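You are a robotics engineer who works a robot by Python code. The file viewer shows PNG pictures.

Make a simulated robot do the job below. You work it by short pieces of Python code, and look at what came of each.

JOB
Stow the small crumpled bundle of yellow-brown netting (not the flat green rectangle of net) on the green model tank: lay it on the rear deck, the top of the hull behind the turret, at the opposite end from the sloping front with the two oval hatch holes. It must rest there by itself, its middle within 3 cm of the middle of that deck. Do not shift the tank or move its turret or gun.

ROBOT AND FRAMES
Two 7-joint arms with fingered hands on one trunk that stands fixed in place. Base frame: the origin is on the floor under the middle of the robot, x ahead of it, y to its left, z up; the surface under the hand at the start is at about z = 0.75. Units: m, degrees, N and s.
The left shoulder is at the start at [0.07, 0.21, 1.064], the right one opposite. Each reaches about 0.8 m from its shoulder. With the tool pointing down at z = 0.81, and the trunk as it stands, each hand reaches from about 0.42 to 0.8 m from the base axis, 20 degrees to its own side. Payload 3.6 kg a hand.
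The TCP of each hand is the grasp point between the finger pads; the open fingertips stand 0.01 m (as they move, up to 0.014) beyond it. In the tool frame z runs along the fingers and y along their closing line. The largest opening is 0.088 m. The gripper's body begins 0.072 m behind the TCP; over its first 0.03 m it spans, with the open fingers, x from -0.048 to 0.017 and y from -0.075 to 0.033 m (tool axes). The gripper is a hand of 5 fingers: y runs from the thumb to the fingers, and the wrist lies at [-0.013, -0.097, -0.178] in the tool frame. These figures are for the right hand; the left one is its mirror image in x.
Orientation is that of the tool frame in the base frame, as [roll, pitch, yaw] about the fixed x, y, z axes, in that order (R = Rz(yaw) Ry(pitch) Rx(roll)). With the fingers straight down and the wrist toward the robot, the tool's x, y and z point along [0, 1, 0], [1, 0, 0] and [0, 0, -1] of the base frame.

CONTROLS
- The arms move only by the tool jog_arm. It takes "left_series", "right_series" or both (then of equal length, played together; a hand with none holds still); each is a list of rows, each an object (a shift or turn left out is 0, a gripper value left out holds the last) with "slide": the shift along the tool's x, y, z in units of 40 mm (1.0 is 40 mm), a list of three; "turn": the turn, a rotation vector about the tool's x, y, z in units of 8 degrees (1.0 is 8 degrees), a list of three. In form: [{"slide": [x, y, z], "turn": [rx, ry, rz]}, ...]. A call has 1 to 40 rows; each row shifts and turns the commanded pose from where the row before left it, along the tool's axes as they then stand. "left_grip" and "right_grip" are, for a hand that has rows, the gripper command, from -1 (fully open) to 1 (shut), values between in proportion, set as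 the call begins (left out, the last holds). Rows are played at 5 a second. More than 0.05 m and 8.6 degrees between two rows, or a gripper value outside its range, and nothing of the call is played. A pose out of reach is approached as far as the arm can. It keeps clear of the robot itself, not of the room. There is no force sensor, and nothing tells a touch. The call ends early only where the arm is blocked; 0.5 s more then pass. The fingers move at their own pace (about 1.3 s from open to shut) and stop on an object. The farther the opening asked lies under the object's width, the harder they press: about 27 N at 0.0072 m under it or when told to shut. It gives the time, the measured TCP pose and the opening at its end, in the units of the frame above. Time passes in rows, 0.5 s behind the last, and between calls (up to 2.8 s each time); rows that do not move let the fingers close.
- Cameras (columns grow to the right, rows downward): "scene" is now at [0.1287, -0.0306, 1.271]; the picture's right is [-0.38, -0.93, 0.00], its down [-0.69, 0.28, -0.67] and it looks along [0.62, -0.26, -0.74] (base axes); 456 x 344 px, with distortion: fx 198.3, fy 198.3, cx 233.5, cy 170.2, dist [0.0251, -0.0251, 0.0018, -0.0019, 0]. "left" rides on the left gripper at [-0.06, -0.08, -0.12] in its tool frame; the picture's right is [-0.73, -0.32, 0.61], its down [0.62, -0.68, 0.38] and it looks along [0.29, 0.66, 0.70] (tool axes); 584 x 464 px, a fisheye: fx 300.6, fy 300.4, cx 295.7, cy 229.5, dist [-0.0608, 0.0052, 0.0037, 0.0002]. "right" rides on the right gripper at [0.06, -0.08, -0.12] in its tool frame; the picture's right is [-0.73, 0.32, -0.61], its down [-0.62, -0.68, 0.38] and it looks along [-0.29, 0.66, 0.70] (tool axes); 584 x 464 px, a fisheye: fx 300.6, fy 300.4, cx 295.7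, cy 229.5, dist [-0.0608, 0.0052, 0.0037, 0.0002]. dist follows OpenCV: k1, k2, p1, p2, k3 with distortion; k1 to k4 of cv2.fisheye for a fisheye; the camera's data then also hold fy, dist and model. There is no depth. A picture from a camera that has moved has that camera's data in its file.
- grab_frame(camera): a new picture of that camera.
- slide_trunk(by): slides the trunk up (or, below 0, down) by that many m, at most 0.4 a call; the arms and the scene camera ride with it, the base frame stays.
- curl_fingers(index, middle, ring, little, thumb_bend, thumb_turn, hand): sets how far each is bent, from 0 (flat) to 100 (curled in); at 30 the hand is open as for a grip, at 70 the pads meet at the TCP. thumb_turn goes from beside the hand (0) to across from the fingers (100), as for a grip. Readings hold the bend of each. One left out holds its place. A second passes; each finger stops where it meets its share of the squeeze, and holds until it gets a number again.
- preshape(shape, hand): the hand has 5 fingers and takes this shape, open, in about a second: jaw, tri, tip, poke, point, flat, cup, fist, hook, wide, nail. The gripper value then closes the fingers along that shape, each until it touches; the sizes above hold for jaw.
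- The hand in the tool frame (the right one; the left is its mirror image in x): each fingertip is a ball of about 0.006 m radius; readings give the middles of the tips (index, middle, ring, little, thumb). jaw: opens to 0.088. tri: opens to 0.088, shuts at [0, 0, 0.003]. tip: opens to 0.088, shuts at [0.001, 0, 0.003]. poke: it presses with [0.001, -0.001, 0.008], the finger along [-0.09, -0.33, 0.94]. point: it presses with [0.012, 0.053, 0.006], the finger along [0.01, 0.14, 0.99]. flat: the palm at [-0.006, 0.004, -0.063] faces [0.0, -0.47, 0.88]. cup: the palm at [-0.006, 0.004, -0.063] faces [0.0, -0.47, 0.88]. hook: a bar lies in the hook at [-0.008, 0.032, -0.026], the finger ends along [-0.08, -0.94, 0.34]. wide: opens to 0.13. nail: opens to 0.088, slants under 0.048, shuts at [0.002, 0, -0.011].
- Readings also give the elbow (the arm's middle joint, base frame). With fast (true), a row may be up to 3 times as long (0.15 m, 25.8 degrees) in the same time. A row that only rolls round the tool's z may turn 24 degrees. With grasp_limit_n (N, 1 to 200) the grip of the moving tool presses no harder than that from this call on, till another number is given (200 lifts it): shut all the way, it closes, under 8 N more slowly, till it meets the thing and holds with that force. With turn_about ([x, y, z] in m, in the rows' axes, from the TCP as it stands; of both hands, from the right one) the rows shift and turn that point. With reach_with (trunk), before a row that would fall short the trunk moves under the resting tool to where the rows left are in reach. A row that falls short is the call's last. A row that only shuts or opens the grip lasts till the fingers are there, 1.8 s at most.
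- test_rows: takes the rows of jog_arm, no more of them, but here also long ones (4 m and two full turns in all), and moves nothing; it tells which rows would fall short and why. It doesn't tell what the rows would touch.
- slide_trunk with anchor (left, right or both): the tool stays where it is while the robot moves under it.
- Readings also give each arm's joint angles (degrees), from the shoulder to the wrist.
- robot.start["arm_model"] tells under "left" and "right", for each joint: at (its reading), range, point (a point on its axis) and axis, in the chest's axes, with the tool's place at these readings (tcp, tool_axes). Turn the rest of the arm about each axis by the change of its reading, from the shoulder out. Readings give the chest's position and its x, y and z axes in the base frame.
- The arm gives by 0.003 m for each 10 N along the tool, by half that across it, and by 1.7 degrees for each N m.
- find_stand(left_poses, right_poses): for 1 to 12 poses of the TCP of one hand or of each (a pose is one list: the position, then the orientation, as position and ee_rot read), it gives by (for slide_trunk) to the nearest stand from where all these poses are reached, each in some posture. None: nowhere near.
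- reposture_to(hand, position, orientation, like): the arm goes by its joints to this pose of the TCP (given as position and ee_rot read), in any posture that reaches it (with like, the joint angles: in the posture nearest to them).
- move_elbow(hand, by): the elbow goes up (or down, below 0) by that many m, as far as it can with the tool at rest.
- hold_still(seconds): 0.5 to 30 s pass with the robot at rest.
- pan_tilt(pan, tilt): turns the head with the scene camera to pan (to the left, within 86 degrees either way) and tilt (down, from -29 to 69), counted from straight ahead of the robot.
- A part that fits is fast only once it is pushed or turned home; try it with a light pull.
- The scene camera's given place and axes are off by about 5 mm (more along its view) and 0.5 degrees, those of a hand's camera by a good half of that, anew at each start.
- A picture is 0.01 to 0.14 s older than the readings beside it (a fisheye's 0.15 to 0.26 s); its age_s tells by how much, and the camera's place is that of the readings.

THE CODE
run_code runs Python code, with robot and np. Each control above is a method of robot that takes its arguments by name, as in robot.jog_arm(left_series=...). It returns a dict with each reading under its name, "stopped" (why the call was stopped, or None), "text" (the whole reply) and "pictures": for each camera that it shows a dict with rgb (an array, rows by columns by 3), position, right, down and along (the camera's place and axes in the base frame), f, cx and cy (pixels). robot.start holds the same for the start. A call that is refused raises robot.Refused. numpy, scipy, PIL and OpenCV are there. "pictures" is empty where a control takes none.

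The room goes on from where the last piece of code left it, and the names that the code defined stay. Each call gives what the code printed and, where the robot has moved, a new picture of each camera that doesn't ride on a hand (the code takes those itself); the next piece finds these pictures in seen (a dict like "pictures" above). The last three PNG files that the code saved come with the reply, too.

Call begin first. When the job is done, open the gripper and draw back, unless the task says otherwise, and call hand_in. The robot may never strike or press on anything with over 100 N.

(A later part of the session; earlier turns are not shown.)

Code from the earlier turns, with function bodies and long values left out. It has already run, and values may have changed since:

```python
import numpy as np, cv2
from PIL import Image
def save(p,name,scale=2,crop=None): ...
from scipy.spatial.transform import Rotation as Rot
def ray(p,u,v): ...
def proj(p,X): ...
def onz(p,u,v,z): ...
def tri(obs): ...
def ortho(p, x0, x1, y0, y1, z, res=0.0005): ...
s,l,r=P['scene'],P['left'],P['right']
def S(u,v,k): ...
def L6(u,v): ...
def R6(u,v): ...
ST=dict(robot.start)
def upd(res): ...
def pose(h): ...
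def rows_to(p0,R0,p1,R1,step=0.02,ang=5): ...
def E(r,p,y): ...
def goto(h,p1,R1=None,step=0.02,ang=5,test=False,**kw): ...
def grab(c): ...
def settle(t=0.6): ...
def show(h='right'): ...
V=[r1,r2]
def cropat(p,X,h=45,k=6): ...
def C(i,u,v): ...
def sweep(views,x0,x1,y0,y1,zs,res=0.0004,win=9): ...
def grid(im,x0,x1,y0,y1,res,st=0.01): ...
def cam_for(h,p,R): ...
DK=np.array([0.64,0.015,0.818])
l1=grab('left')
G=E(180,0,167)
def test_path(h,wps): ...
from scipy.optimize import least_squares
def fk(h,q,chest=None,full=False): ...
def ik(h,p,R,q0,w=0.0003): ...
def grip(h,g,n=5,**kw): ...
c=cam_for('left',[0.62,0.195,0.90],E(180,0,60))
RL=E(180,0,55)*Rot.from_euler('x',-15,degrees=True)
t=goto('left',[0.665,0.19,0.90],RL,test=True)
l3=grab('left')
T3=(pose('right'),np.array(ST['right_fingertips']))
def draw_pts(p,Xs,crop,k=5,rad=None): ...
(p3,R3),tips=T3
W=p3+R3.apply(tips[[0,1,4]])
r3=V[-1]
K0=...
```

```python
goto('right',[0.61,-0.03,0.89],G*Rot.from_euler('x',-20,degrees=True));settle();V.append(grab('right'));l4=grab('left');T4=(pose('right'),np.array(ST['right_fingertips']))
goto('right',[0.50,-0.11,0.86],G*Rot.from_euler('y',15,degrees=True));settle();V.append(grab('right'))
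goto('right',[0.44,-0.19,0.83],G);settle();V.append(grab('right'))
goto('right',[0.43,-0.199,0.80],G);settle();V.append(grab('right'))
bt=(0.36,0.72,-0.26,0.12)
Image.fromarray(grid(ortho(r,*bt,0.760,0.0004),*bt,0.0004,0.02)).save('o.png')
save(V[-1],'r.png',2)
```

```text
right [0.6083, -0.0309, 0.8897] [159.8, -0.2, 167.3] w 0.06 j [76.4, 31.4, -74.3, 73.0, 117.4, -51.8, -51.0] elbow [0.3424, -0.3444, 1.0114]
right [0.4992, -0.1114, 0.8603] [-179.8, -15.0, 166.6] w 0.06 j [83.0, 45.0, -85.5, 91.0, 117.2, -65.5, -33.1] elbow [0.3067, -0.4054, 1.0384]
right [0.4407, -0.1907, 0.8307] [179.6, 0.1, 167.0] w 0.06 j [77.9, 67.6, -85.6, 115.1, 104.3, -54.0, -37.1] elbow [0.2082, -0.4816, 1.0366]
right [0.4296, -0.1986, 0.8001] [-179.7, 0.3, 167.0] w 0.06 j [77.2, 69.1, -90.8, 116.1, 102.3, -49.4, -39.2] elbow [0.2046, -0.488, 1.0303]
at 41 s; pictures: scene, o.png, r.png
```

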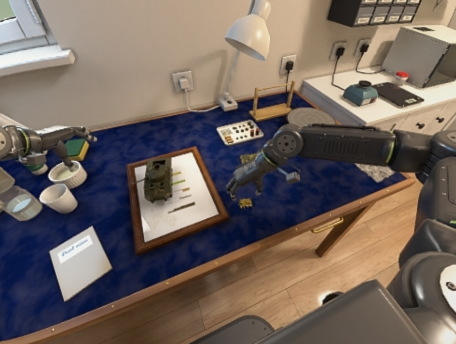

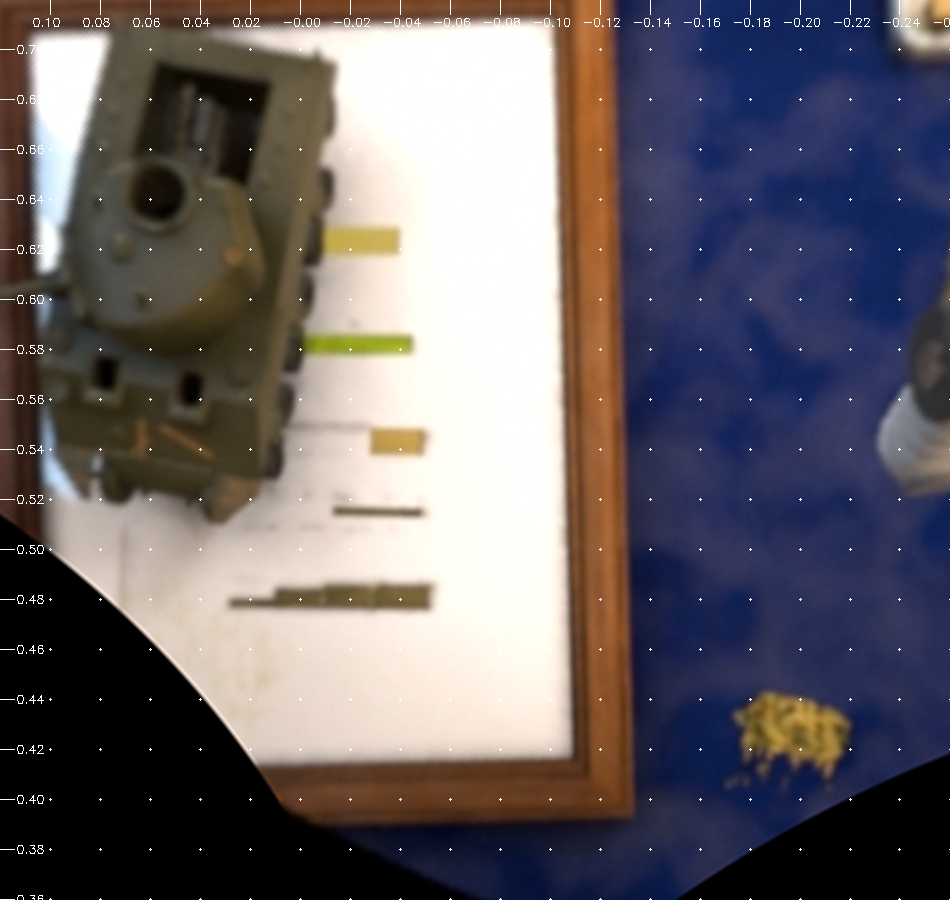

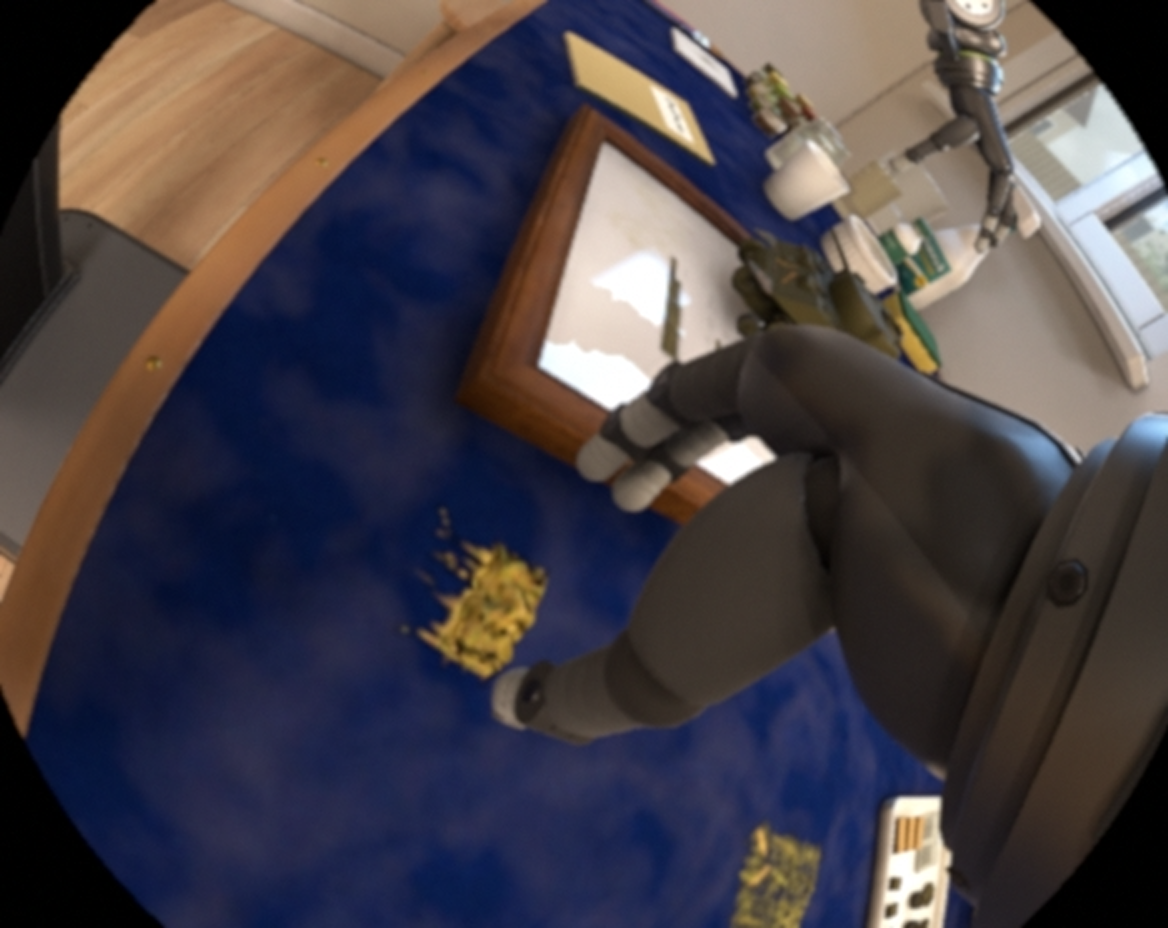

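```python
views=[('right',r)]+[('right',v) for v in V]+[('left',l),('left',l1),('left',l3),('left',l4)]
r3i=1+7
def corr(p,c):
    # c: 3 shift (camera axes, m), 3 rotation (rad)
    A=np.array([p['right'],p['down'],p['along']]).T
    U,_,Vt=np.linalg.svd(A);A=U@Vt
    A2=A@Rot.from_rotvec(c[3:]).as_matrix()
    q=dict(p); q['position']=np.array(p['position'])+A@c[:3]; q['right'],q['down'],q['along']=A2.T
    return q
CAL={'right':np.zeros(6),'left':np.zeros(6)}
def patch(p,X,h,res=0.00025):
    n=int(round(h/res)); g=np.arange(-n,n+1)*res
    XX,YY=np.meshgrid(X[0]-g,X[1]-g,indexing='ij')
    uv=proj(p,np.stack([XX.ravel(),YY.ravel(),np.full(XX.size,X[2])],1)).reshape(*XX.shape,2).astype(np.float32)
    return cv2.remap(p['rgb'],uv[...,0],uv[...,1],cv2.INTER_CUBIC).astype(np.float32)
def nrm(a): return a-a.mean((0,1))
def match(ref,p,X,h,srch=0.007,res=0.00025):
    T=patch(ref,X,h); I=patch(p,X,h+srch)
    m=cv2.matchTemplate(I,T,cv2.TM_CCOEFF_NORMED); _,mx,_,(u,v)=cv2.minMaxLoc(m)
    n=(m.shape[0]-1)//2
    if u in(0,2*n) or v in(0,2*n): return None,0
    Y=np.array([X[0]-(v-n)*res,X[1]-(u-n)*res,X[2]])
    return proj(p,Y)[0],mx
feats={ # name: X, half size, reference view
'yel':([0.623,-0.039,0.762],0.010,0),'green':([0.582,-0.044,0.762],0.009,0),'tan':([0.543,-0.039,0.762],0.016,0),
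'line':([0.515,-0.031,0.762],0.021,0),'gunR':([0.481,-0.048,0.762],0.012,0),'gunL':([0.479,0.02,0.762],0.014,0),
'dot':([0.411,-0.189,0.756],0.007,3),'spike':([0.406,-0.213,0.756],0.007,3),'bundle':([0.427,-0.199,0.764],0.014,3),
'cupola':([0.599,0.019,0.839],0.013,r3i),'orange':([0.582,-0.003,0.837],0.005,r3i),
'bayRL':([0.657,0.030,0.812],0.007,r3i),'bayRR':([0.649,-0.008,0.812],0.007,r3i),
'hatchL':([0.552,0.046,0.817],0.008,0),'hatchR':([0.5464,0.0186,0.817],0.008,0),
'net':([0.59,-0.275,0.756],0.02,6)}
def collect(feats,thr=0.8,srch=0.007):
    obs=[]
    cv=[corr(p,CAL[h]) for h,p in views]
    for j,(n,(X,hs,ri)) in enumerate(feats.items()):
        X=np.array(X,float); got=[]
        for i,p in enumerate(cv):
            u,v=proj(p,X)[0]
            if not(8<u<576 and 8<v<456): continue
            uv,mx=match(cv[ri],p,X,hs,srch)
            if mx>thr: obs.append((i,j,uv)); got.append((i,round(mx,2)))
        print(n,got)
    return obs
obs=collect(feats)
```

```text
yel [(0, 1.0), (1, 0.99), (2, 0.99), (3, 0.98), (4, 1.0), (5, 0.99), (6, 0.99), (7, 1.0), (8, 0.99), (9, 0.98)]
green [(0, 1.0), (1, 0.99), (2, 0.99), (3, 0.99), (4, 1.0), (5, 0.99), (6, 0.98), (7, 1.0), (8, 0.99), (9, 0.99)]
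tan [(0, 1.0), (1, 0.97), (2, 1.0), (3, 0.99), (4, 0.99), (5, 0.98), (6, 0.98), (7, 0.99), (8, 1.0), (9, 0.99), (10, 0.95)]
line [(0, 1.0), (1, 0.88), (2, 0.99), (3, 0.99), (4, 0.96), (5, 0.94), (6, 0.91), (7, 0.99), (8, 0.99), (9, 0.98), (10, 0.9)]
gunR [(0, 1.0), (1, 0.99), (2, 0.98), (3, 0.98), (4, 0.99), (5, 1.0), (6, 0.99), (7, 1.0), (9, 1.0), (10, 1.0), (11, 0.95)]
gunL [(0, 1.0), (1, 0.98), (2, 0.96), (5, 0.91), (6, 0.99), (7, 1.0), (8, 0.98), (9, 1.0), (10, 1.0), (11, 0.98), (12, 0.89)]
dot [(1, 0.97), (2, 0.99), (3, 1.0), (4, 0.98), (5, 0.92), (6, 0.91), (10, 0.84), (11, 0.98), (12, 0.99)]
spike [(1, 0.97), (2, 0.98), (3, 1.0), (4, 0.98), (5, 0.95), (6, 0.94), (10, 0.95), (11, 0.97), (12, 0.98)]
bundle [(0, 0.82), (1, 0.9), (2, 0.83), (3, 1.0), (4, 0.91), (5, 0.93), (6, 0.94), (10, 0.82), (11, 0.96), (12, 0.93)]
cupola [(0, 0.92), (1, 0.82), (5, 0.82), (6, 0.84), (8, 1.0), (9, 0.88), (13, 0.84), (14, 0.85)]
orange [(0, 0.87), (8, 1.0)]
bayRL [(0, 0.99), (1, 0.96), (5, 0.97), (6, 0.96), (8, 1.0), (9, 0.99), (10, 0.9), (13, 0.98), (14, 0.98), (15, 0.97), (16, 0.97)]
bayRR [(0, 0.98), (1, 0.94), (4, 0.94), (5, 0.95), (6, 0.94), (7, 0.97), (8, 1.0), (9, 0.88), (13, 0.98), (14, 0.99), (15, 0.98), (16, 0.97)]
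hatchL [(0, 1.0), (1, 0.97), (5, 0.97), (6, 0.92), (7, 0.97), (8, 0.91), (10, 0.84), (11, 0.89), (13, 0.85), (14, 0.89), (15, 0.87), (16, 0.87)]
hatchR [(0, 1.0), (1, 0.97), (4, 0.95), (5, 0.96), (6, 0.96), (7, 0.98), (8, 0.97), (9, 0.98), (11, 0.89), (13, 0.92), (14, 0.9), (15, 0.87), (16, 0.88)]
net [(6, 1.0)]
at 41 s; pictures: none, as the robot has not moved
```

```python
def cp(u,v,x0,y0,k): a,b=S(u,v,k); return np.array([a+x0,b+y0])
tipobs=[(8,W[0],cp(991,210,100,190,5)),(8,W[1],cp(1083,281,100,190,5)),(8,W[2],cp(795,790,100,190,5)),
        (15,W[0],cp(290,448,360,20,5)),(15,W[1],cp(218,445,360,20,5)),(15,W[2],cp(421,205,360,20,5))]
def ba(feats,obs,tipobs,tw=1/2.0):
    names=list(feats); X0=np.array([feats[n][0] for n in names],float); nv=len(views); nf=len(names)
    byv={}
    for i,j,uv in obs: byv.setdefault(i,[]).append((j,uv))
    def cams(x): return [corr(p,(x[:6] if h=='right' else x[6:12])+x[12+6*i:18+6*i]) for i,(h,p) in enumerate(views)]
    def f(x):
        cv=cams(x); X=x[12+6*nv:].reshape(nf,3); out=[]
        for i,ol in byv.items():
            js=[o[0] for o in ol]; out.append(((proj(cv[i],X[js])-np.array([o[1] for o in ol]))/0.4).ravel())
        for i,Wp,uv in tipobs: out.append((proj(cv[i],Wp)[0]-uv)*tw)
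        out.append(x[:12]/np.tile([.003]*3+[.005]*3,2)); out.append(x[12:12+6*nv]/np.tile([.0005]*3+[.002]*3,nv)); out.append((X-X0).ravel()/0.05)
        return np.concatenate(out)
    x0=np.r_[CAL['right'],CAL['left'],np.zeros(6*nv),X0.ravel()]
    so=least_squares(f,x0,loss='soft_l1',x_scale=0.001,max_nfev=30)
    x=so.x; cov=np.linalg.pinv(so.jac.T@so.jac); sd=np.sqrt(np.diag(cov))
    print('right',x[:6],sd[:6]);print('left',x[6:12],sd[6:12]); print('median res',np.median(np.abs(so.fun[:2*len(obs)]))*0.4)
    X=x[12+6*nv:].reshape(nf,3)
    for n,a,b in zip(names,X,sd[12+6*nv:].reshape(nf,3)): print(n,a,b)
    cv=cams(x); print([ (proj(cv[i],Wp)[0]-uv).round(1) for i,Wp,uv in tipobs])
    return x,X,cv
x,X,CV=ba(feats,obs,[])
x,X,CV=ba(feats,obs,tipobs)
```

```text
right [-0.0007  0.0008  0.0037 -0.0027  0.0031  0.0022] [0.0011 0.0008 0.0011 0.0022 0.0021 0.0019]
left [ 0.0014 -0.0003  0.0072 -0.0091  0.0057 -0.0015] [0.0018 0.0015 0.0016 0.0056 0.0056 0.004 ]
median res 0.1255613793739201
yel [ 0.6231 -0.0426  0.7617] [0.0007 0.0006 0.0017]
green [ 0.5825 -0.0475  0.7617] [0.0006 0.0006 0.0017]
tan [ 0.544  -0.042   0.7616] [0.0005 0.0005 0.0017]
line [ 0.5164 -0.034   0.7613] [0.0005 0.0005 0.0017]
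gunR [ 0.4825 -0.0507  0.7615] [0.0005 0.0005 0.0017]
gunL [0.4809 0.0166 0.7614] [0.0005 0.0006 0.0017]
dot [ 0.4136 -0.1908  0.7518] [0.0005 0.0005 0.0018]
spike [ 0.4084 -0.2151  0.7516] [0.0005 0.0005 0.0018]
bundle [ 0.4301 -0.2011  0.7595] [0.0005 0.0005 0.0018]
cupola [0.6012 0.0214 0.8345] [0.0006 0.0006 0.0016]
orange [ 0.5838 -0.0007  0.8323] [0.0006 0.0007 0.0019]
bayRL [0.6594 0.0316 0.8078] [0.0008 0.0008 0.0017]
bayRR [ 0.6503 -0.0054  0.8089] [0.0007 0.0007 0.0017]
hatchL [0.5541 0.0439 0.8128] [0.0006 0.0006 0.0016]
hatchR [0.5486 0.0162 0.8128] [0.0006 0.0006 0.0016]
net [ 0.5914 -0.2763  0.7572] [0.0285 0.0057 0.0407]
[]
right [-0.0001  0.0005  0.0031 -0.0029  0.0033  0.0025] [0.0007 0.0006 0.0006 0.0021 0.002  0.0018]
left [ 0.0008 -0.0008  0.0068 -0.0083  0.0057 -0.0015] [0.0014 0.0014 0.0013 0.0052 0.0054 0.0039]
median res 0.12408007909424157
yel [ 0.6233 -0.0427  0.7626] [0.0006 0.0005 0.001 ]
green [ 0.5827 -0.0476  0.7626] [0.0005 0.0005 0.001 ]
tan [ 0.5442 -0.0421  0.7625] [0.0005 0.0005 0.001 ]
line [ 0.5166 -0.034   0.7622] [0.0004 0.0005 0.001 ]
gunR [ 0.4827 -0.0508  0.7624] [0.0004 0.0005 0.001 ]
gunL [0.4811 0.0166 0.7623] [0.0005 0.0005 0.001 ]
dot [ 0.4136 -0.1908  0.7527] [0.0004 0.0004 0.0012]
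spike [ 0.4085 -0.2152  0.7525] [0.0004 0.0005 0.0013]
bundle [ 0.4301 -0.2012  0.7604] [0.0005 0.0004 0.0012]
cupola [0.6014 0.0213 0.8354] [0.0005 0.0005 0.0009]
orange [ 0.584  -0.0007  0.8332] [0.0005 0.0006 0.0014]
bayRL [0.6597 0.0315 0.8088] [0.0006 0.0006 0.0009]
bayRR [ 0.6505 -0.0056  0.8099] [0.0006 0.0006 0.0009]
hatchL [0.5544 0.0438 0.8137] [0.0005 0.0005 0.0009]
hatchR [0.5489 0.0161 0.8137] [0.0005 0.0005 0.0009]
net [ 0.5919 -0.2765  0.7575] [0.0285 0.0057 0.0407]
[array([-1.1,  0.6]), array([ 0.2, -0. ]), array([2.2, 0.2]), array([-0.3,  0.5]), array([-0.2, -1.2]), array([ 0.1, -0.2])]
at 41 s; pictures: none, as the robot has not moved
```

```python
CAL['right']=x[:6].copy();CAL['left']=x[6:12].copy()
def cg(c): return corr(grab(c),CAL[c])
bx=(0.385,0.475,-0.245,-0.155)
vs=[CV[i] for i in (1,2,3,4,11,12)]
Z,cst=sweep(vs,*bx,np.arange(0.742,0.772,0.0005),win=7)
print(np.round((Z[50:170:5,45:180:5]-0.75)*1000).astype(int))
# cloth height
for box in [(0.37,0.40,-0.2,-0.15),(0.45,0.49,-0.21,-0.16)]:
    cs_=[]
    zs=np.arange(0.744,0.760,0.0005)
    for z in zs:
        ims=[ortho(CV[i],*box,z,0.0005).astype(np.float32)[...,0] for i in (1,2,3,4,5,6)]
        ims=[cv2.GaussianBlur(i,(0,0),2)-cv2.GaussianBlur(i,(0,0),12) for i in ims]; ims=[i/i.std() for i in ims]
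        cs_.append(np.var(ims,0).mean())
    print('cloth',zs[np.argmin(cs_)],min(cs_))
Image.fromarray(np.hstack([grid(ortho(CV[i],*bx,0.757,0.00018),*bx,0.00018) for i in (4,12,2)])).save('z.png')
bt=(0.59,0.69,-0.04,0.07)
Image.fromarray(np.hstack([grid((255*(ortho(CV[i],*bt,0.8095,0.00018)/255.)**0.7).astype(np.uint8),*bt,0.00018) for i in (8,14)])).save('o.png')
```

```text
[[ 1  2  4  4  4  4  3  2  2  3  3  3  1  1  1 -1 -1  2  5  3  0  1  1  1
   1 -4  9]
 [ 2  3  4  5  5  5  5  4  2  3  4  3  2  2  1  1  2  5  8  8  3  4  4  5
   4 -1 12]
 [ 3  6  7  7  7  7  7  6  5  5  5  4  3  3  3  4  2  0 -2 -1  0  4 -3  8
   7  3  3]
 [ 5  8  9  9  9 10  9  8  8  7  7  6  6  6  7  7  5  3  1  1  4  4  2 11
  10 13  6]
 [ 9 10 12 12 11 11 11 11 10 10  9  8  9  9  9  9  8  6  4  3  6  7  9 14
  15 16 10]
 [14 12 13 13 12 12 12 11 10 10 10 10 10 11 11 11 10  8  6  5  9 10 12 15
  19 19 18]
 [15 16 16 12 12 13 13 12 10 10 10 10 10 11 12 11 11  9  8  8 10 13 15 17
  22 21  6]
 [-1  0  3 11 13 14 14 12 10 10 11 11 11 11 11 11 19 17  8  9 10 14 18 19
  22 12 10]
 [ 0  3  5  7 14 15 14 11 10 10 11 11 12 12 12 11 22 21 20  9 10 11 19 22
  22 16 12]
 [ 1  2  9 11 15 15 15 11 10 10 11 12 12 13 12 11  9  9  9 10 10 11 12 12
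  22 19  2]
 [ 1  2 15 16 17  7 12 12 11 11 12 12 13 13 13 11 11 11 10 10 10 12 13 13
  13 10  4]
 [ 2  2 -8 22 22 10 13 13 12 11 12 12 13 14 14 13 12 12 12 11 11 12 13 14
  14  5  5]
 [ 3  4  4 -4 -5 -5 14 14 13 12 12 13 13 14 14 14 13 12 12 11 11 11 11  8
   4  4  5]
 [ 4  6  6 -1  0 -1 14 15 14 13 12 12 12 12 13 13 13 12 11 11 11 11 10  7
   2  3  4]
 [ 4  7  8  9  2  2 14 15 15 13 12 11 10 10 12 13 13 12 12 11 11 11 11  1
   2  3  3]
 [ 3  6  9  2  2  3  3 14 15  9 11 10 10 10 12 13 14 13 13 12 12 13 13  1
   2  2  2]
 [ 2  3  2  2  2  2  3  2  3  7  8  8  3 11 11 14 14 14 14 13 13 13 -2  1
   1  2  2]
 [ 2  2  2  2  2  2  2  2  2  3  7  3  3  3 11  0 14 14 14 14 14 14  0  1
   1  2  2]
 [ 1  1  2  2  2  2  2  2  2  2  2  2  2  3  3  2  2  8  9  8  1  1  1  1
   1  2  2]
 [ 1  1  2  2  2  2  2  2  2  2  2  2  2  2  2  2  3  3  3  3  2  2  2  2
   2  2  2]
 [ 0  0  1  2  2  2  2  2  2  2  2  2  2  2  2  2  2  2  2  2  2  2  2  2
   2  2  1]
 [ 0  1  2  2  2  2  2  2  2  2  2  2  2  2  2  2  2  2  2  2  2  2  2  2
   2  2  2]
 [ 1  2  2  2  2  2  2  2  2  2  2  2  2  2  2  2  2  2  2  2  2  2  2  2
   2  2  2]
 [ 2  2  2  2  2  2  2  2  2  2  2  2  2  2  2  2  2  2  2  2  2  2  2  2
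   2  2  2]]
cloth 0.7519999999999991 0.0119078625
cloth 0.7514999999999992 0.011076254
at 41 s; pictures: z.png, o.png
```

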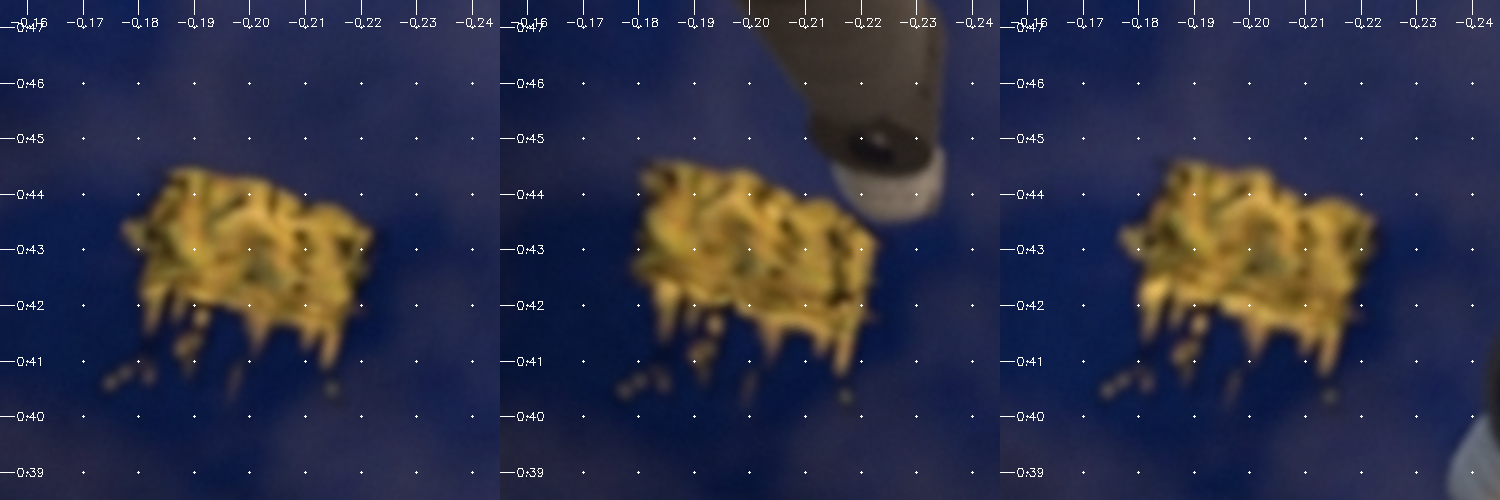

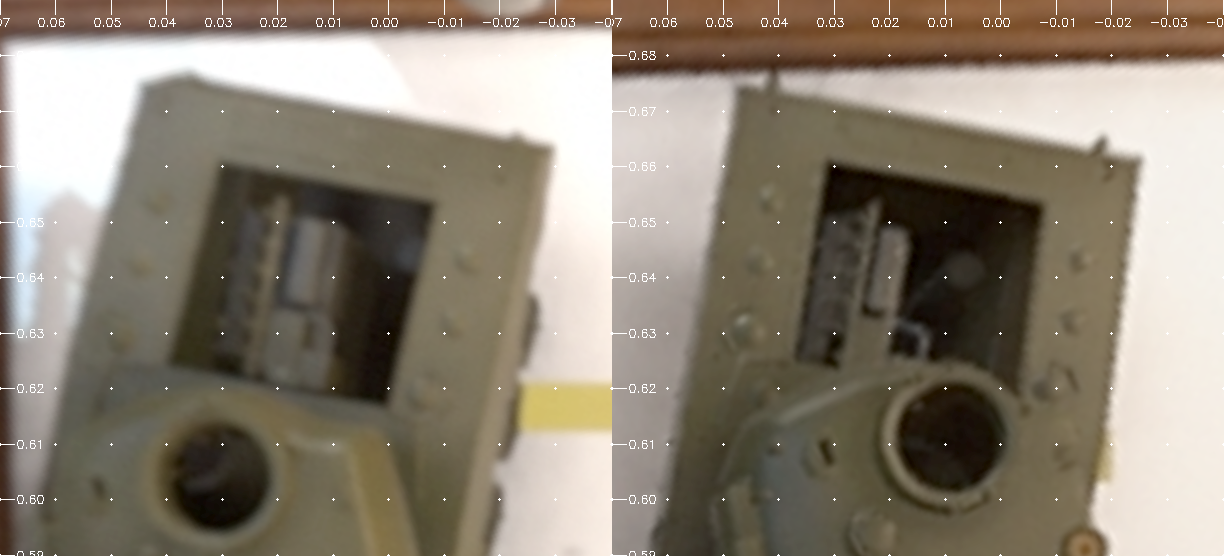

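```python
G=E(180,0,168)
def fine(h,p,R,tol=0.0006,step=0.006,n=2):
    for i in range(n):
        p0,R0=pose(h)
        if np.linalg.norm(p0-p)<tol and np.degrees((R0.inv()*R).magnitude())<0.4: break
        goto(h,p,R,step=step,ang=2); settle(0.5)
    show(h)
fine('right',np.array([0.4298,-0.2005,0.780]),G)
a=cg('right')
fine('right',np.array([0.4298,-0.2005,0.766]),G,step=0.004,n=1)
b=cg('right')
def tipsW(h='right'):
    p,R=pose(h); return p+R.apply(np.array(ST[h+'_fingertips'])[[0,1,4]])
print(tipsW())
Image.fromarray(np.hstack([draw_pts(a,[],(200,200,360,390),4),draw_pts(b,tipsW(),(200,200,360,390),4,0.006)])).save('r.png')
```

```text
right [0.43, -0.2003, 0.7792] [179.6, -0.3, 168.2] w 0.06 j [74.4, 68.3, -91.2, 113.7, 103.6, -47.9, -43.7] elbow [0.2056, -0.4847, 1.0244]
right [0.4298, -0.2001, 0.7794] [-179.7, 0.0, 167.9] w 0.06 j [74.7, 68.3, -91.4, 114.2, 102.2, -47.9, -42.1] elbow [0.2021, -0.4835, 1.0268]
right [0.4299, -0.2002, 0.7794] [-179.7, 0.1, 167.8] w 0.06 j [74.7, 68.3, -91.4, 114.2, 102.1, -47.9, -42.0] chest [0.0027, -0.0003, 1.0625]
right [0.4302, -0.2004, 0.7662] [179.7, 0.2, 168.5] w 0.06 j [72.8, 67.8, -91.7, 112.9, 102.5, -46.4, -44.5] elbow [0.206, -0.4841, 1.0201]
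right [0.4302, -0.2005, 0.7661] [179.7, 0.2, 168.5] w 0.06 j [72.8, 67.8, -91.7, 112.9, 102.5, -46.4, -44.5] chest [0.0027, -0.0003, 1.0625]
[[ 0.4301 -0.1649  0.7619]
 [ 0.444  -0.1679  0.7641]
 [ 0.4226 -0.2365  0.7639]]
at 46 s; pictures: scene, r.png
```

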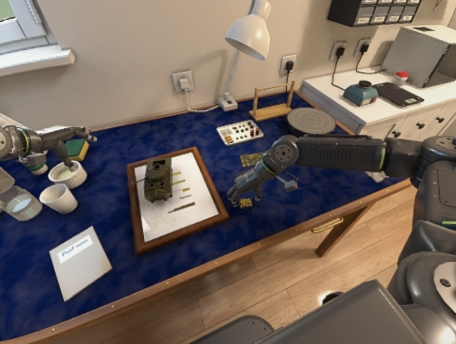

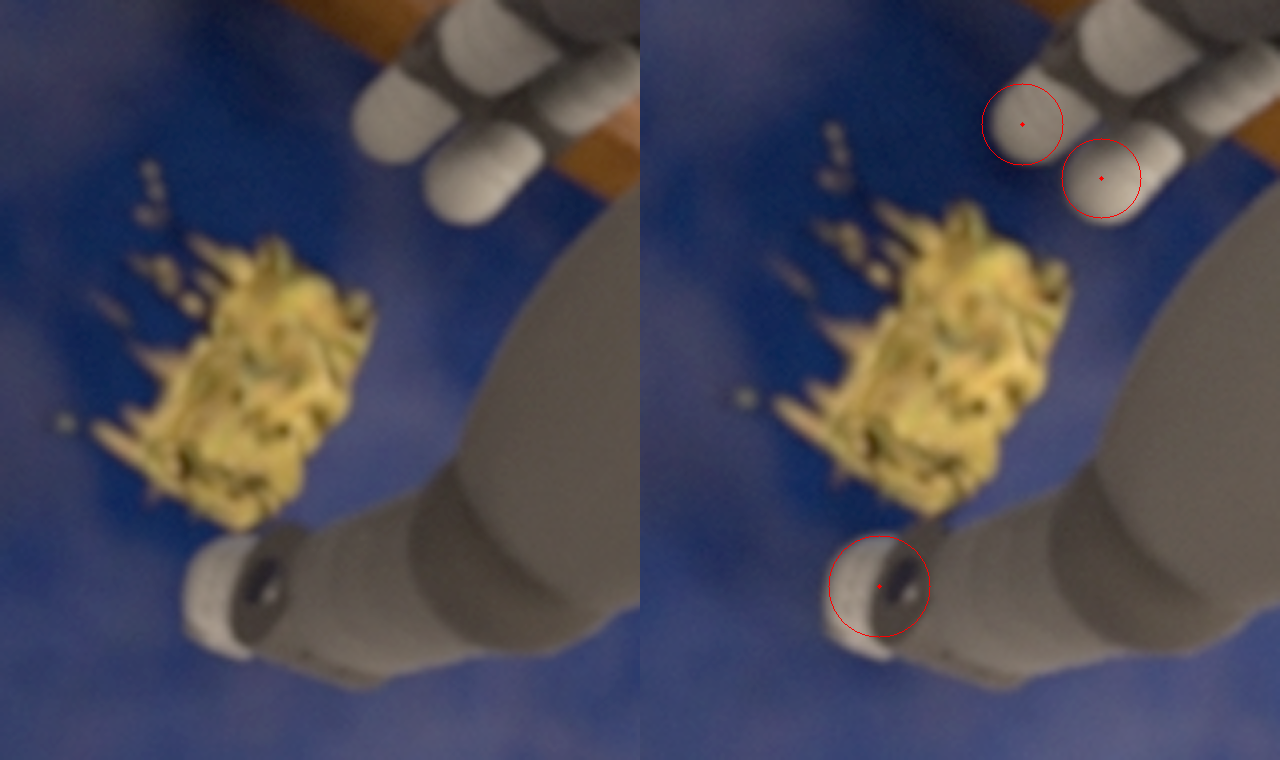

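```python
goto('right',[0.4295,-0.2003,0.7618],G,step=0.002);settle();show();print(tipsW())
a=cg('right')
grip('right',1,n=10,grasp_limit_n=4); settle(0.8); show(); print(tipsW())
b=cg('right'); Gp=pose('right'); held0=b
Image.fromarray(np.hstack([draw_pts(a,[],(200,200,360,390),4),draw_pts(b,tipsW(),(200,200,360,390),4,0.006)])).save('r.png')
```

```text
right [0.4292, -0.2007, 0.7618] [-179.9, 0.0, 167.8] w 0.06 j [72.5, 67.7, -92.0, 113.0, 101.6, -46.1, -43.6] elbow [0.2076, -0.4832, 1.0157]
right [0.4295, -0.2007, 0.7614] [-179.8, 0.0, 167.8] w 0.06 j [72.5, 67.6, -92.0, 112.9, 101.5, -46.1, -43.6] chest [0.0027, -0.0003, 1.0625]
[[ 0.4298 -0.1652  0.7569]
 [ 0.4437 -0.1683  0.7591]
 [ 0.4214 -0.2366  0.7595]]
grip 1 0.0 [[0.0071, 0.0015, 0.004], [-0.0066, 0.0018, 0.0043], [-0.0216, -0.0062, -0.0519], [-0.0315, -0.0058, -0.0567], [0.0004, -0.0099, 0.0034]] [70.0, 71.0, 99.0, 100.0, 70.0, 100.0]
right [0.4295, -0.2007, 0.7615] [-179.8, 0.0, 167.8] w 0.0 j [72.5, 67.7, -92.0, 112.9, 101.6, -46.1, -43.6] chest [0.0027, -0.0003, 1.0625]
[[ 0.4229 -0.1977  0.7575]
 [ 0.4363 -0.2004  0.7572]
 [ 0.427  -0.2103  0.7581]]
at 52 s; pictures: scene, r.png
```

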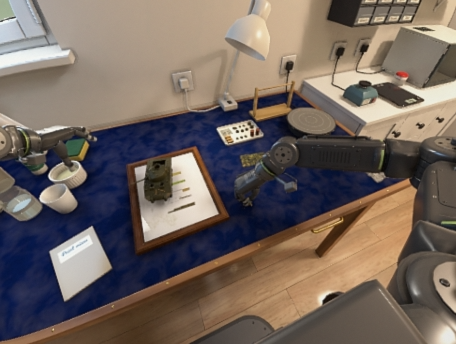

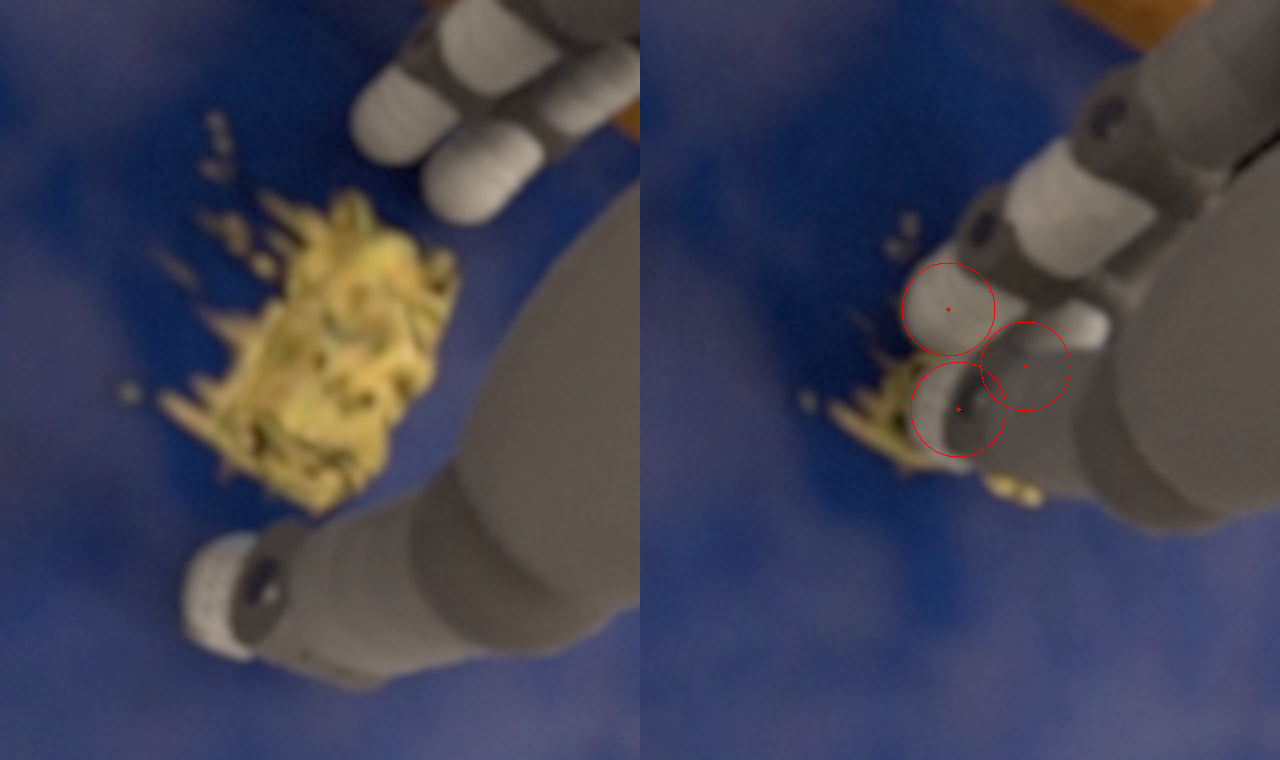

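```python
goto('right',[0.4295,-0.2007,0.777],G,step=0.003);settle();show();print(tipsW())
a=cg('right'); sc=grab('scene')
Image.fromarray(np.hstack([draw_pts(b,[],(200,220,340,370),5),draw_pts(a,[],(200,220,340,370),5)])).save('r.png')
save(sc,'s.png',10,(215,165,295,225))
```

```text
right [0.4298, -0.1999, 0.7767] [179.8, 0.0, 167.9] w 0.0 j [73.6, 68.6, -90.7, 114.1, 102.6, -47.6, -42.9] elbow [0.2036, -0.4873, 1.0256]
right [0.4297, -0.2, 0.7766] [179.8, 0.0, 167.9] w 0.0 j [73.6, 68.6, -90.7, 114.1, 102.6, -47.6, -43.0] chest [0.0027, -0.0003, 1.0625]
[[ 0.4231 -0.197   0.7726]
 [ 0.4365 -0.1996  0.7723]
 [ 0.4272 -0.2096  0.7732]]
at 54 s; pictures: scene, r.png, s.png
```

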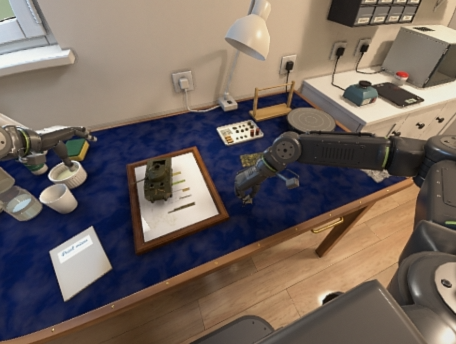

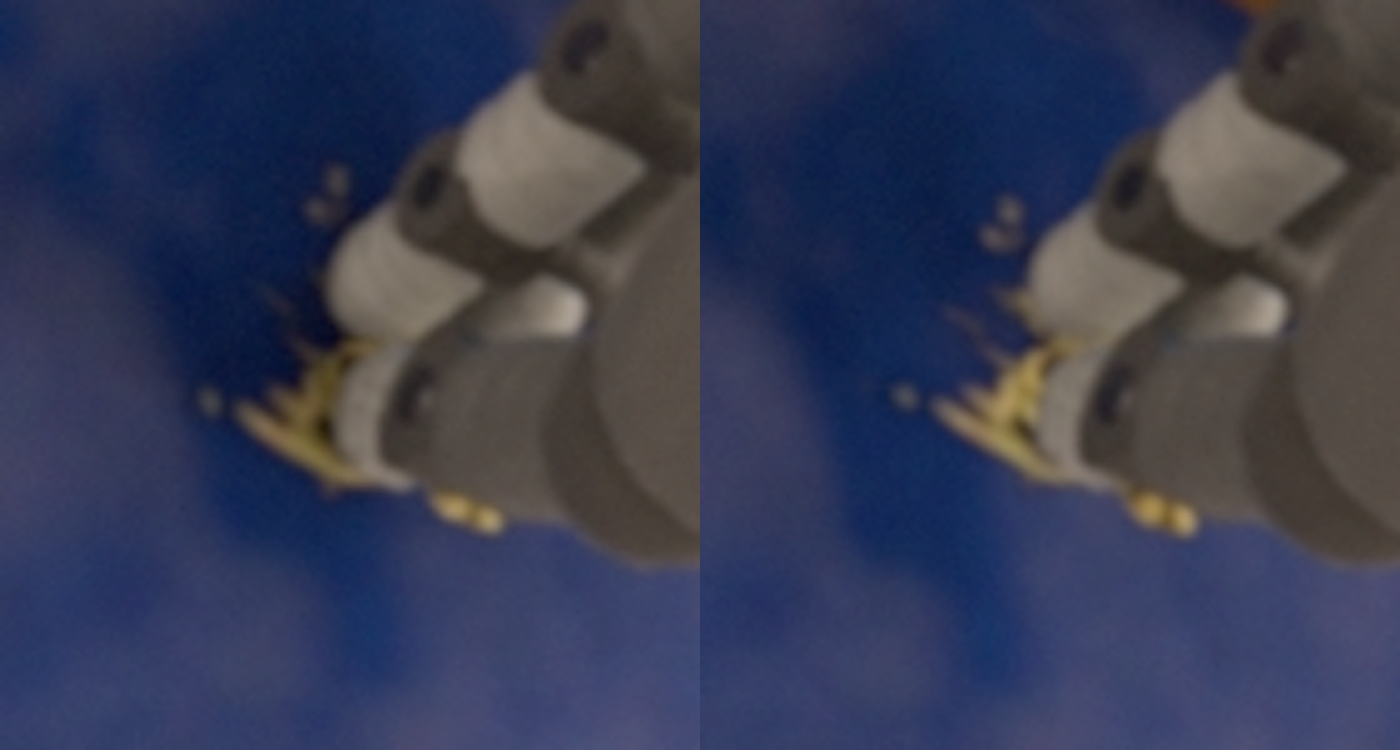

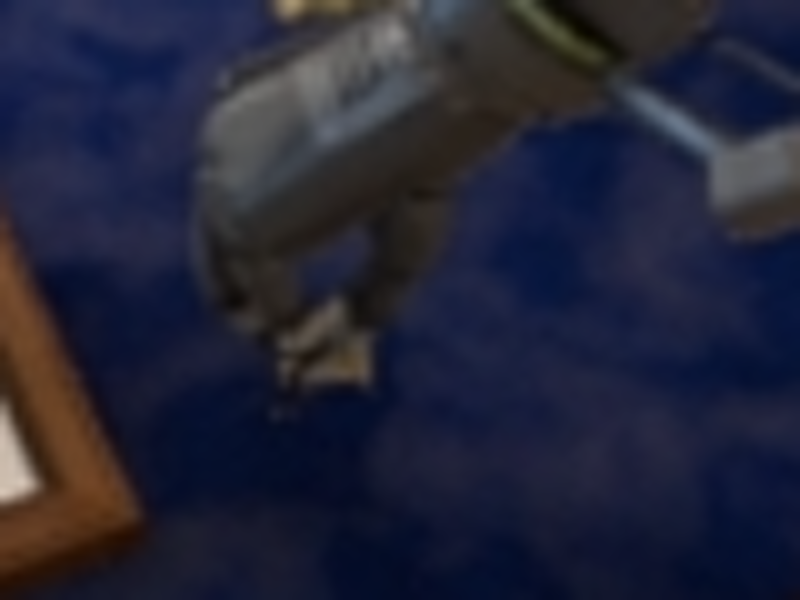

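```python
goto('right',[0.4295,-0.2007,0.81],G,step=0.005);settle();show();print(tipsW())
a2=cg('right'); sc=grab('scene')
Image.fromarray(np.hstack([draw_pts(a,[],(180,220,330,370),5),draw_pts(a2,[],(180,220,330,370),5)])).save('r.png')
save(sc,'s.png',10,(215,160,295,220))
```

```text
right [0.4286, -0.2007, 0.8103] [-179.8, -0.1, 168.0] w 0.0 j [76.7, 69.6, -88.2, 116.0, 104.0, -52.1, -40.2] elbow [0.2035, -0.4895, 1.0331]
right [0.4288, -0.2007, 0.8103] [-179.7, 0.0, 167.8] w 0.0 j [76.7, 69.6, -88.2, 116.0, 103.9, -52.1, -40.1] chest [0.0027, -0.0003, 1.0625]
[[ 0.4222 -0.1978  0.8063]
 [ 0.4356 -0.2004  0.806 ]
 [ 0.4263 -0.2103  0.807 ]]
at 57 s; pictures: scene, r.png, s.png
```

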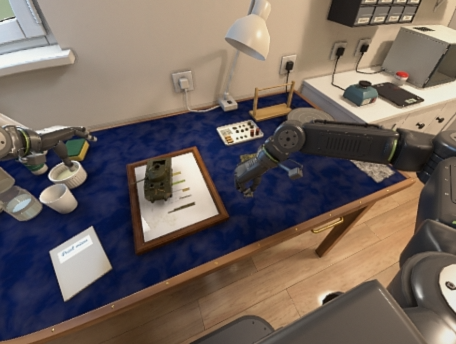

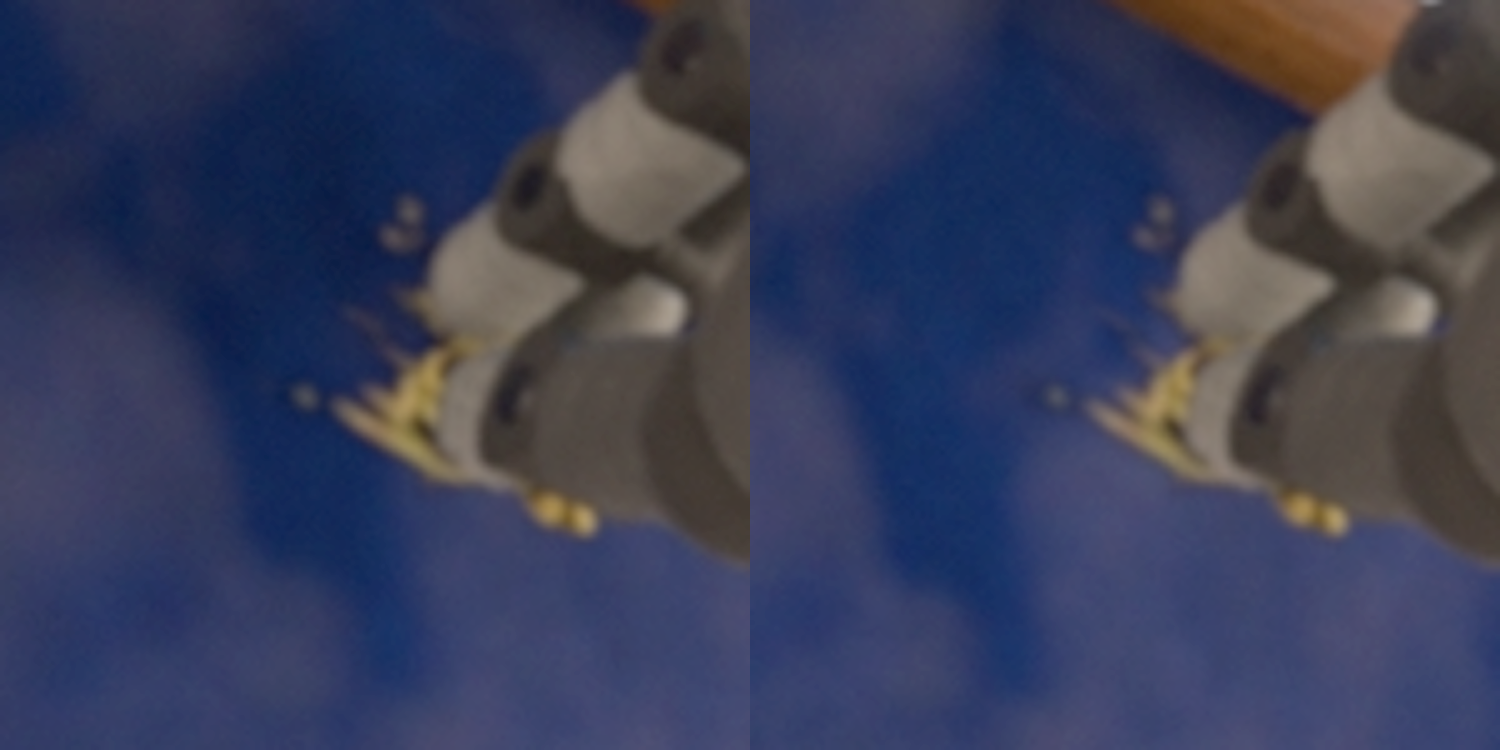

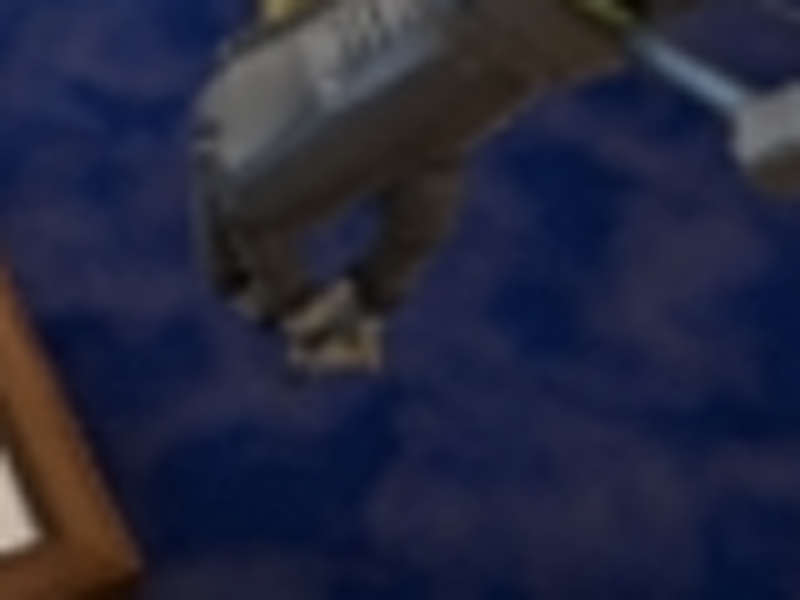

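```python
goto('right',[0.4295,-0.2007,0.7635],G,step=0.005);settle();show()
ims=[cg('right')]
for g in [0.75,0.55,0.35,0.15,-0.05,-0.35]:
    grip('right',g,n=3); ims.append(cg('right'))
goto('right',[0.4295,-0.2007,0.7794],G,step=0.004);settle();show();ims.append(cg('right'))
t=[draw_pts(i,[],(205,215,335,375),3) for i in ims]
Image.fromarray(np.vstack([np.hstack(t[:4]),np.hstack(t[4:])])).save('r.png')
Image.fromarray(np.hstack([grid(ortho(p,*bx,0.757,0.00018),*bx,0.00018) for p in (CV[12],ims[-1])])).save('z.png')
```

```text
right [0.4307, -0.2003, 0.7639] [179.8, -0.1, 168.2] w 0.0 j [70.8, 67.9, -89.7, 112.5, 102.4, -47.0, -44.8] elbow [0.2029, -0.4851, 1.0146]
right [0.4307, -0.2, 0.764] [179.9, -0.1, 168.3] w 0.0 j [70.8, 67.8, -89.7, 112.5, 102.5, -47.1, -45.0] chest [0.0027, -0.0003, 1.0625]
grip 0.75 0.0113 [[0.0071, 0.011, 0.0042], [-0.0067, 0.0116, 0.0032], [-0.0217, -0.005, -0.0468], [-0.0301, -0.0075, -0.0529], [-0.0005, -0.0123, 0.0019]] [65.0, 65.0, 95.0, 96.0, 65.0, 100.0]
grip 0.55 0.0193 [[0.0072, 0.0161, 0.0041], [-0.0065, 0.0156, 0.0023], [-0.0217, -0.005, -0.0468], [-0.0301, -0.0075, -0.0529], [0.0, -0.0159, 0.0014]] [61.0, 61.0, 95.0, 96.0, 61.0, 100.0]
grip 0.35 0.0282 [[0.0072, 0.02, 0.0034], [-0.0075, 0.0204, 0.0031], [-0.0217, -0.005, -0.0468], [-0.0301, -0.0075, -0.0529], [-0.0001, -0.0208, 0.0014]] [57.0, 57.0, 95.0, 96.0, 57.0, 100.0]
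grip 0.15 0.0368 [[0.0074, 0.0248, 0.0039], [-0.0075, 0.0256, 0.0028], [-0.0217, -0.005, -0.0468], [-0.0301, -0.0075, -0.0529], [-0.0009, -0.0253, 0.0021]] [53.0, 53.0, 95.0, 96.0, 53.0, 100.0]
grip -0.05 0.0446 [[0.0067, 0.0288, 0.0041], [-0.0064, 0.0287, 0.0034], [-0.0217, -0.005, -0.0468], [-0.0301, -0.0075, -0.0529], [-0.0004, -0.0288, 0.0021]] [49.0, 49.0, 95.0, 96.0, 51.0, 100.0]
grip -0.35 0.0588 [[0.0067, 0.0349, 0.0043], [-0.0069, 0.0358, 0.0031], [-0.0217, -0.005, -0.0468], [-0.0301, -0.0075, -0.0529], [0.0005, -0.0364, 0.0016]] [43.0, 43.0, 95.0, 96.0, 44.0, 99.0]
right [0.4291, -0.2014, 0.779] [179.8, -0.2, 167.8] w 0.0588 j [72.1, 68.8, -88.7, 114.0, 102.6, -48.5, -43.0] elbow [0.2021, -0.4866, 1.0213]
right [0.4291, -0.2012, 0.7789] [179.8, -0.2, 167.8] w 0.0588 j [72.1, 68.8, -88.7, 114.0, 102.6, -48.5, -43.0] chest [0.0027, -0.0003, 1.0625]
at 69 s; pictures: scene, r.png, z.png
```

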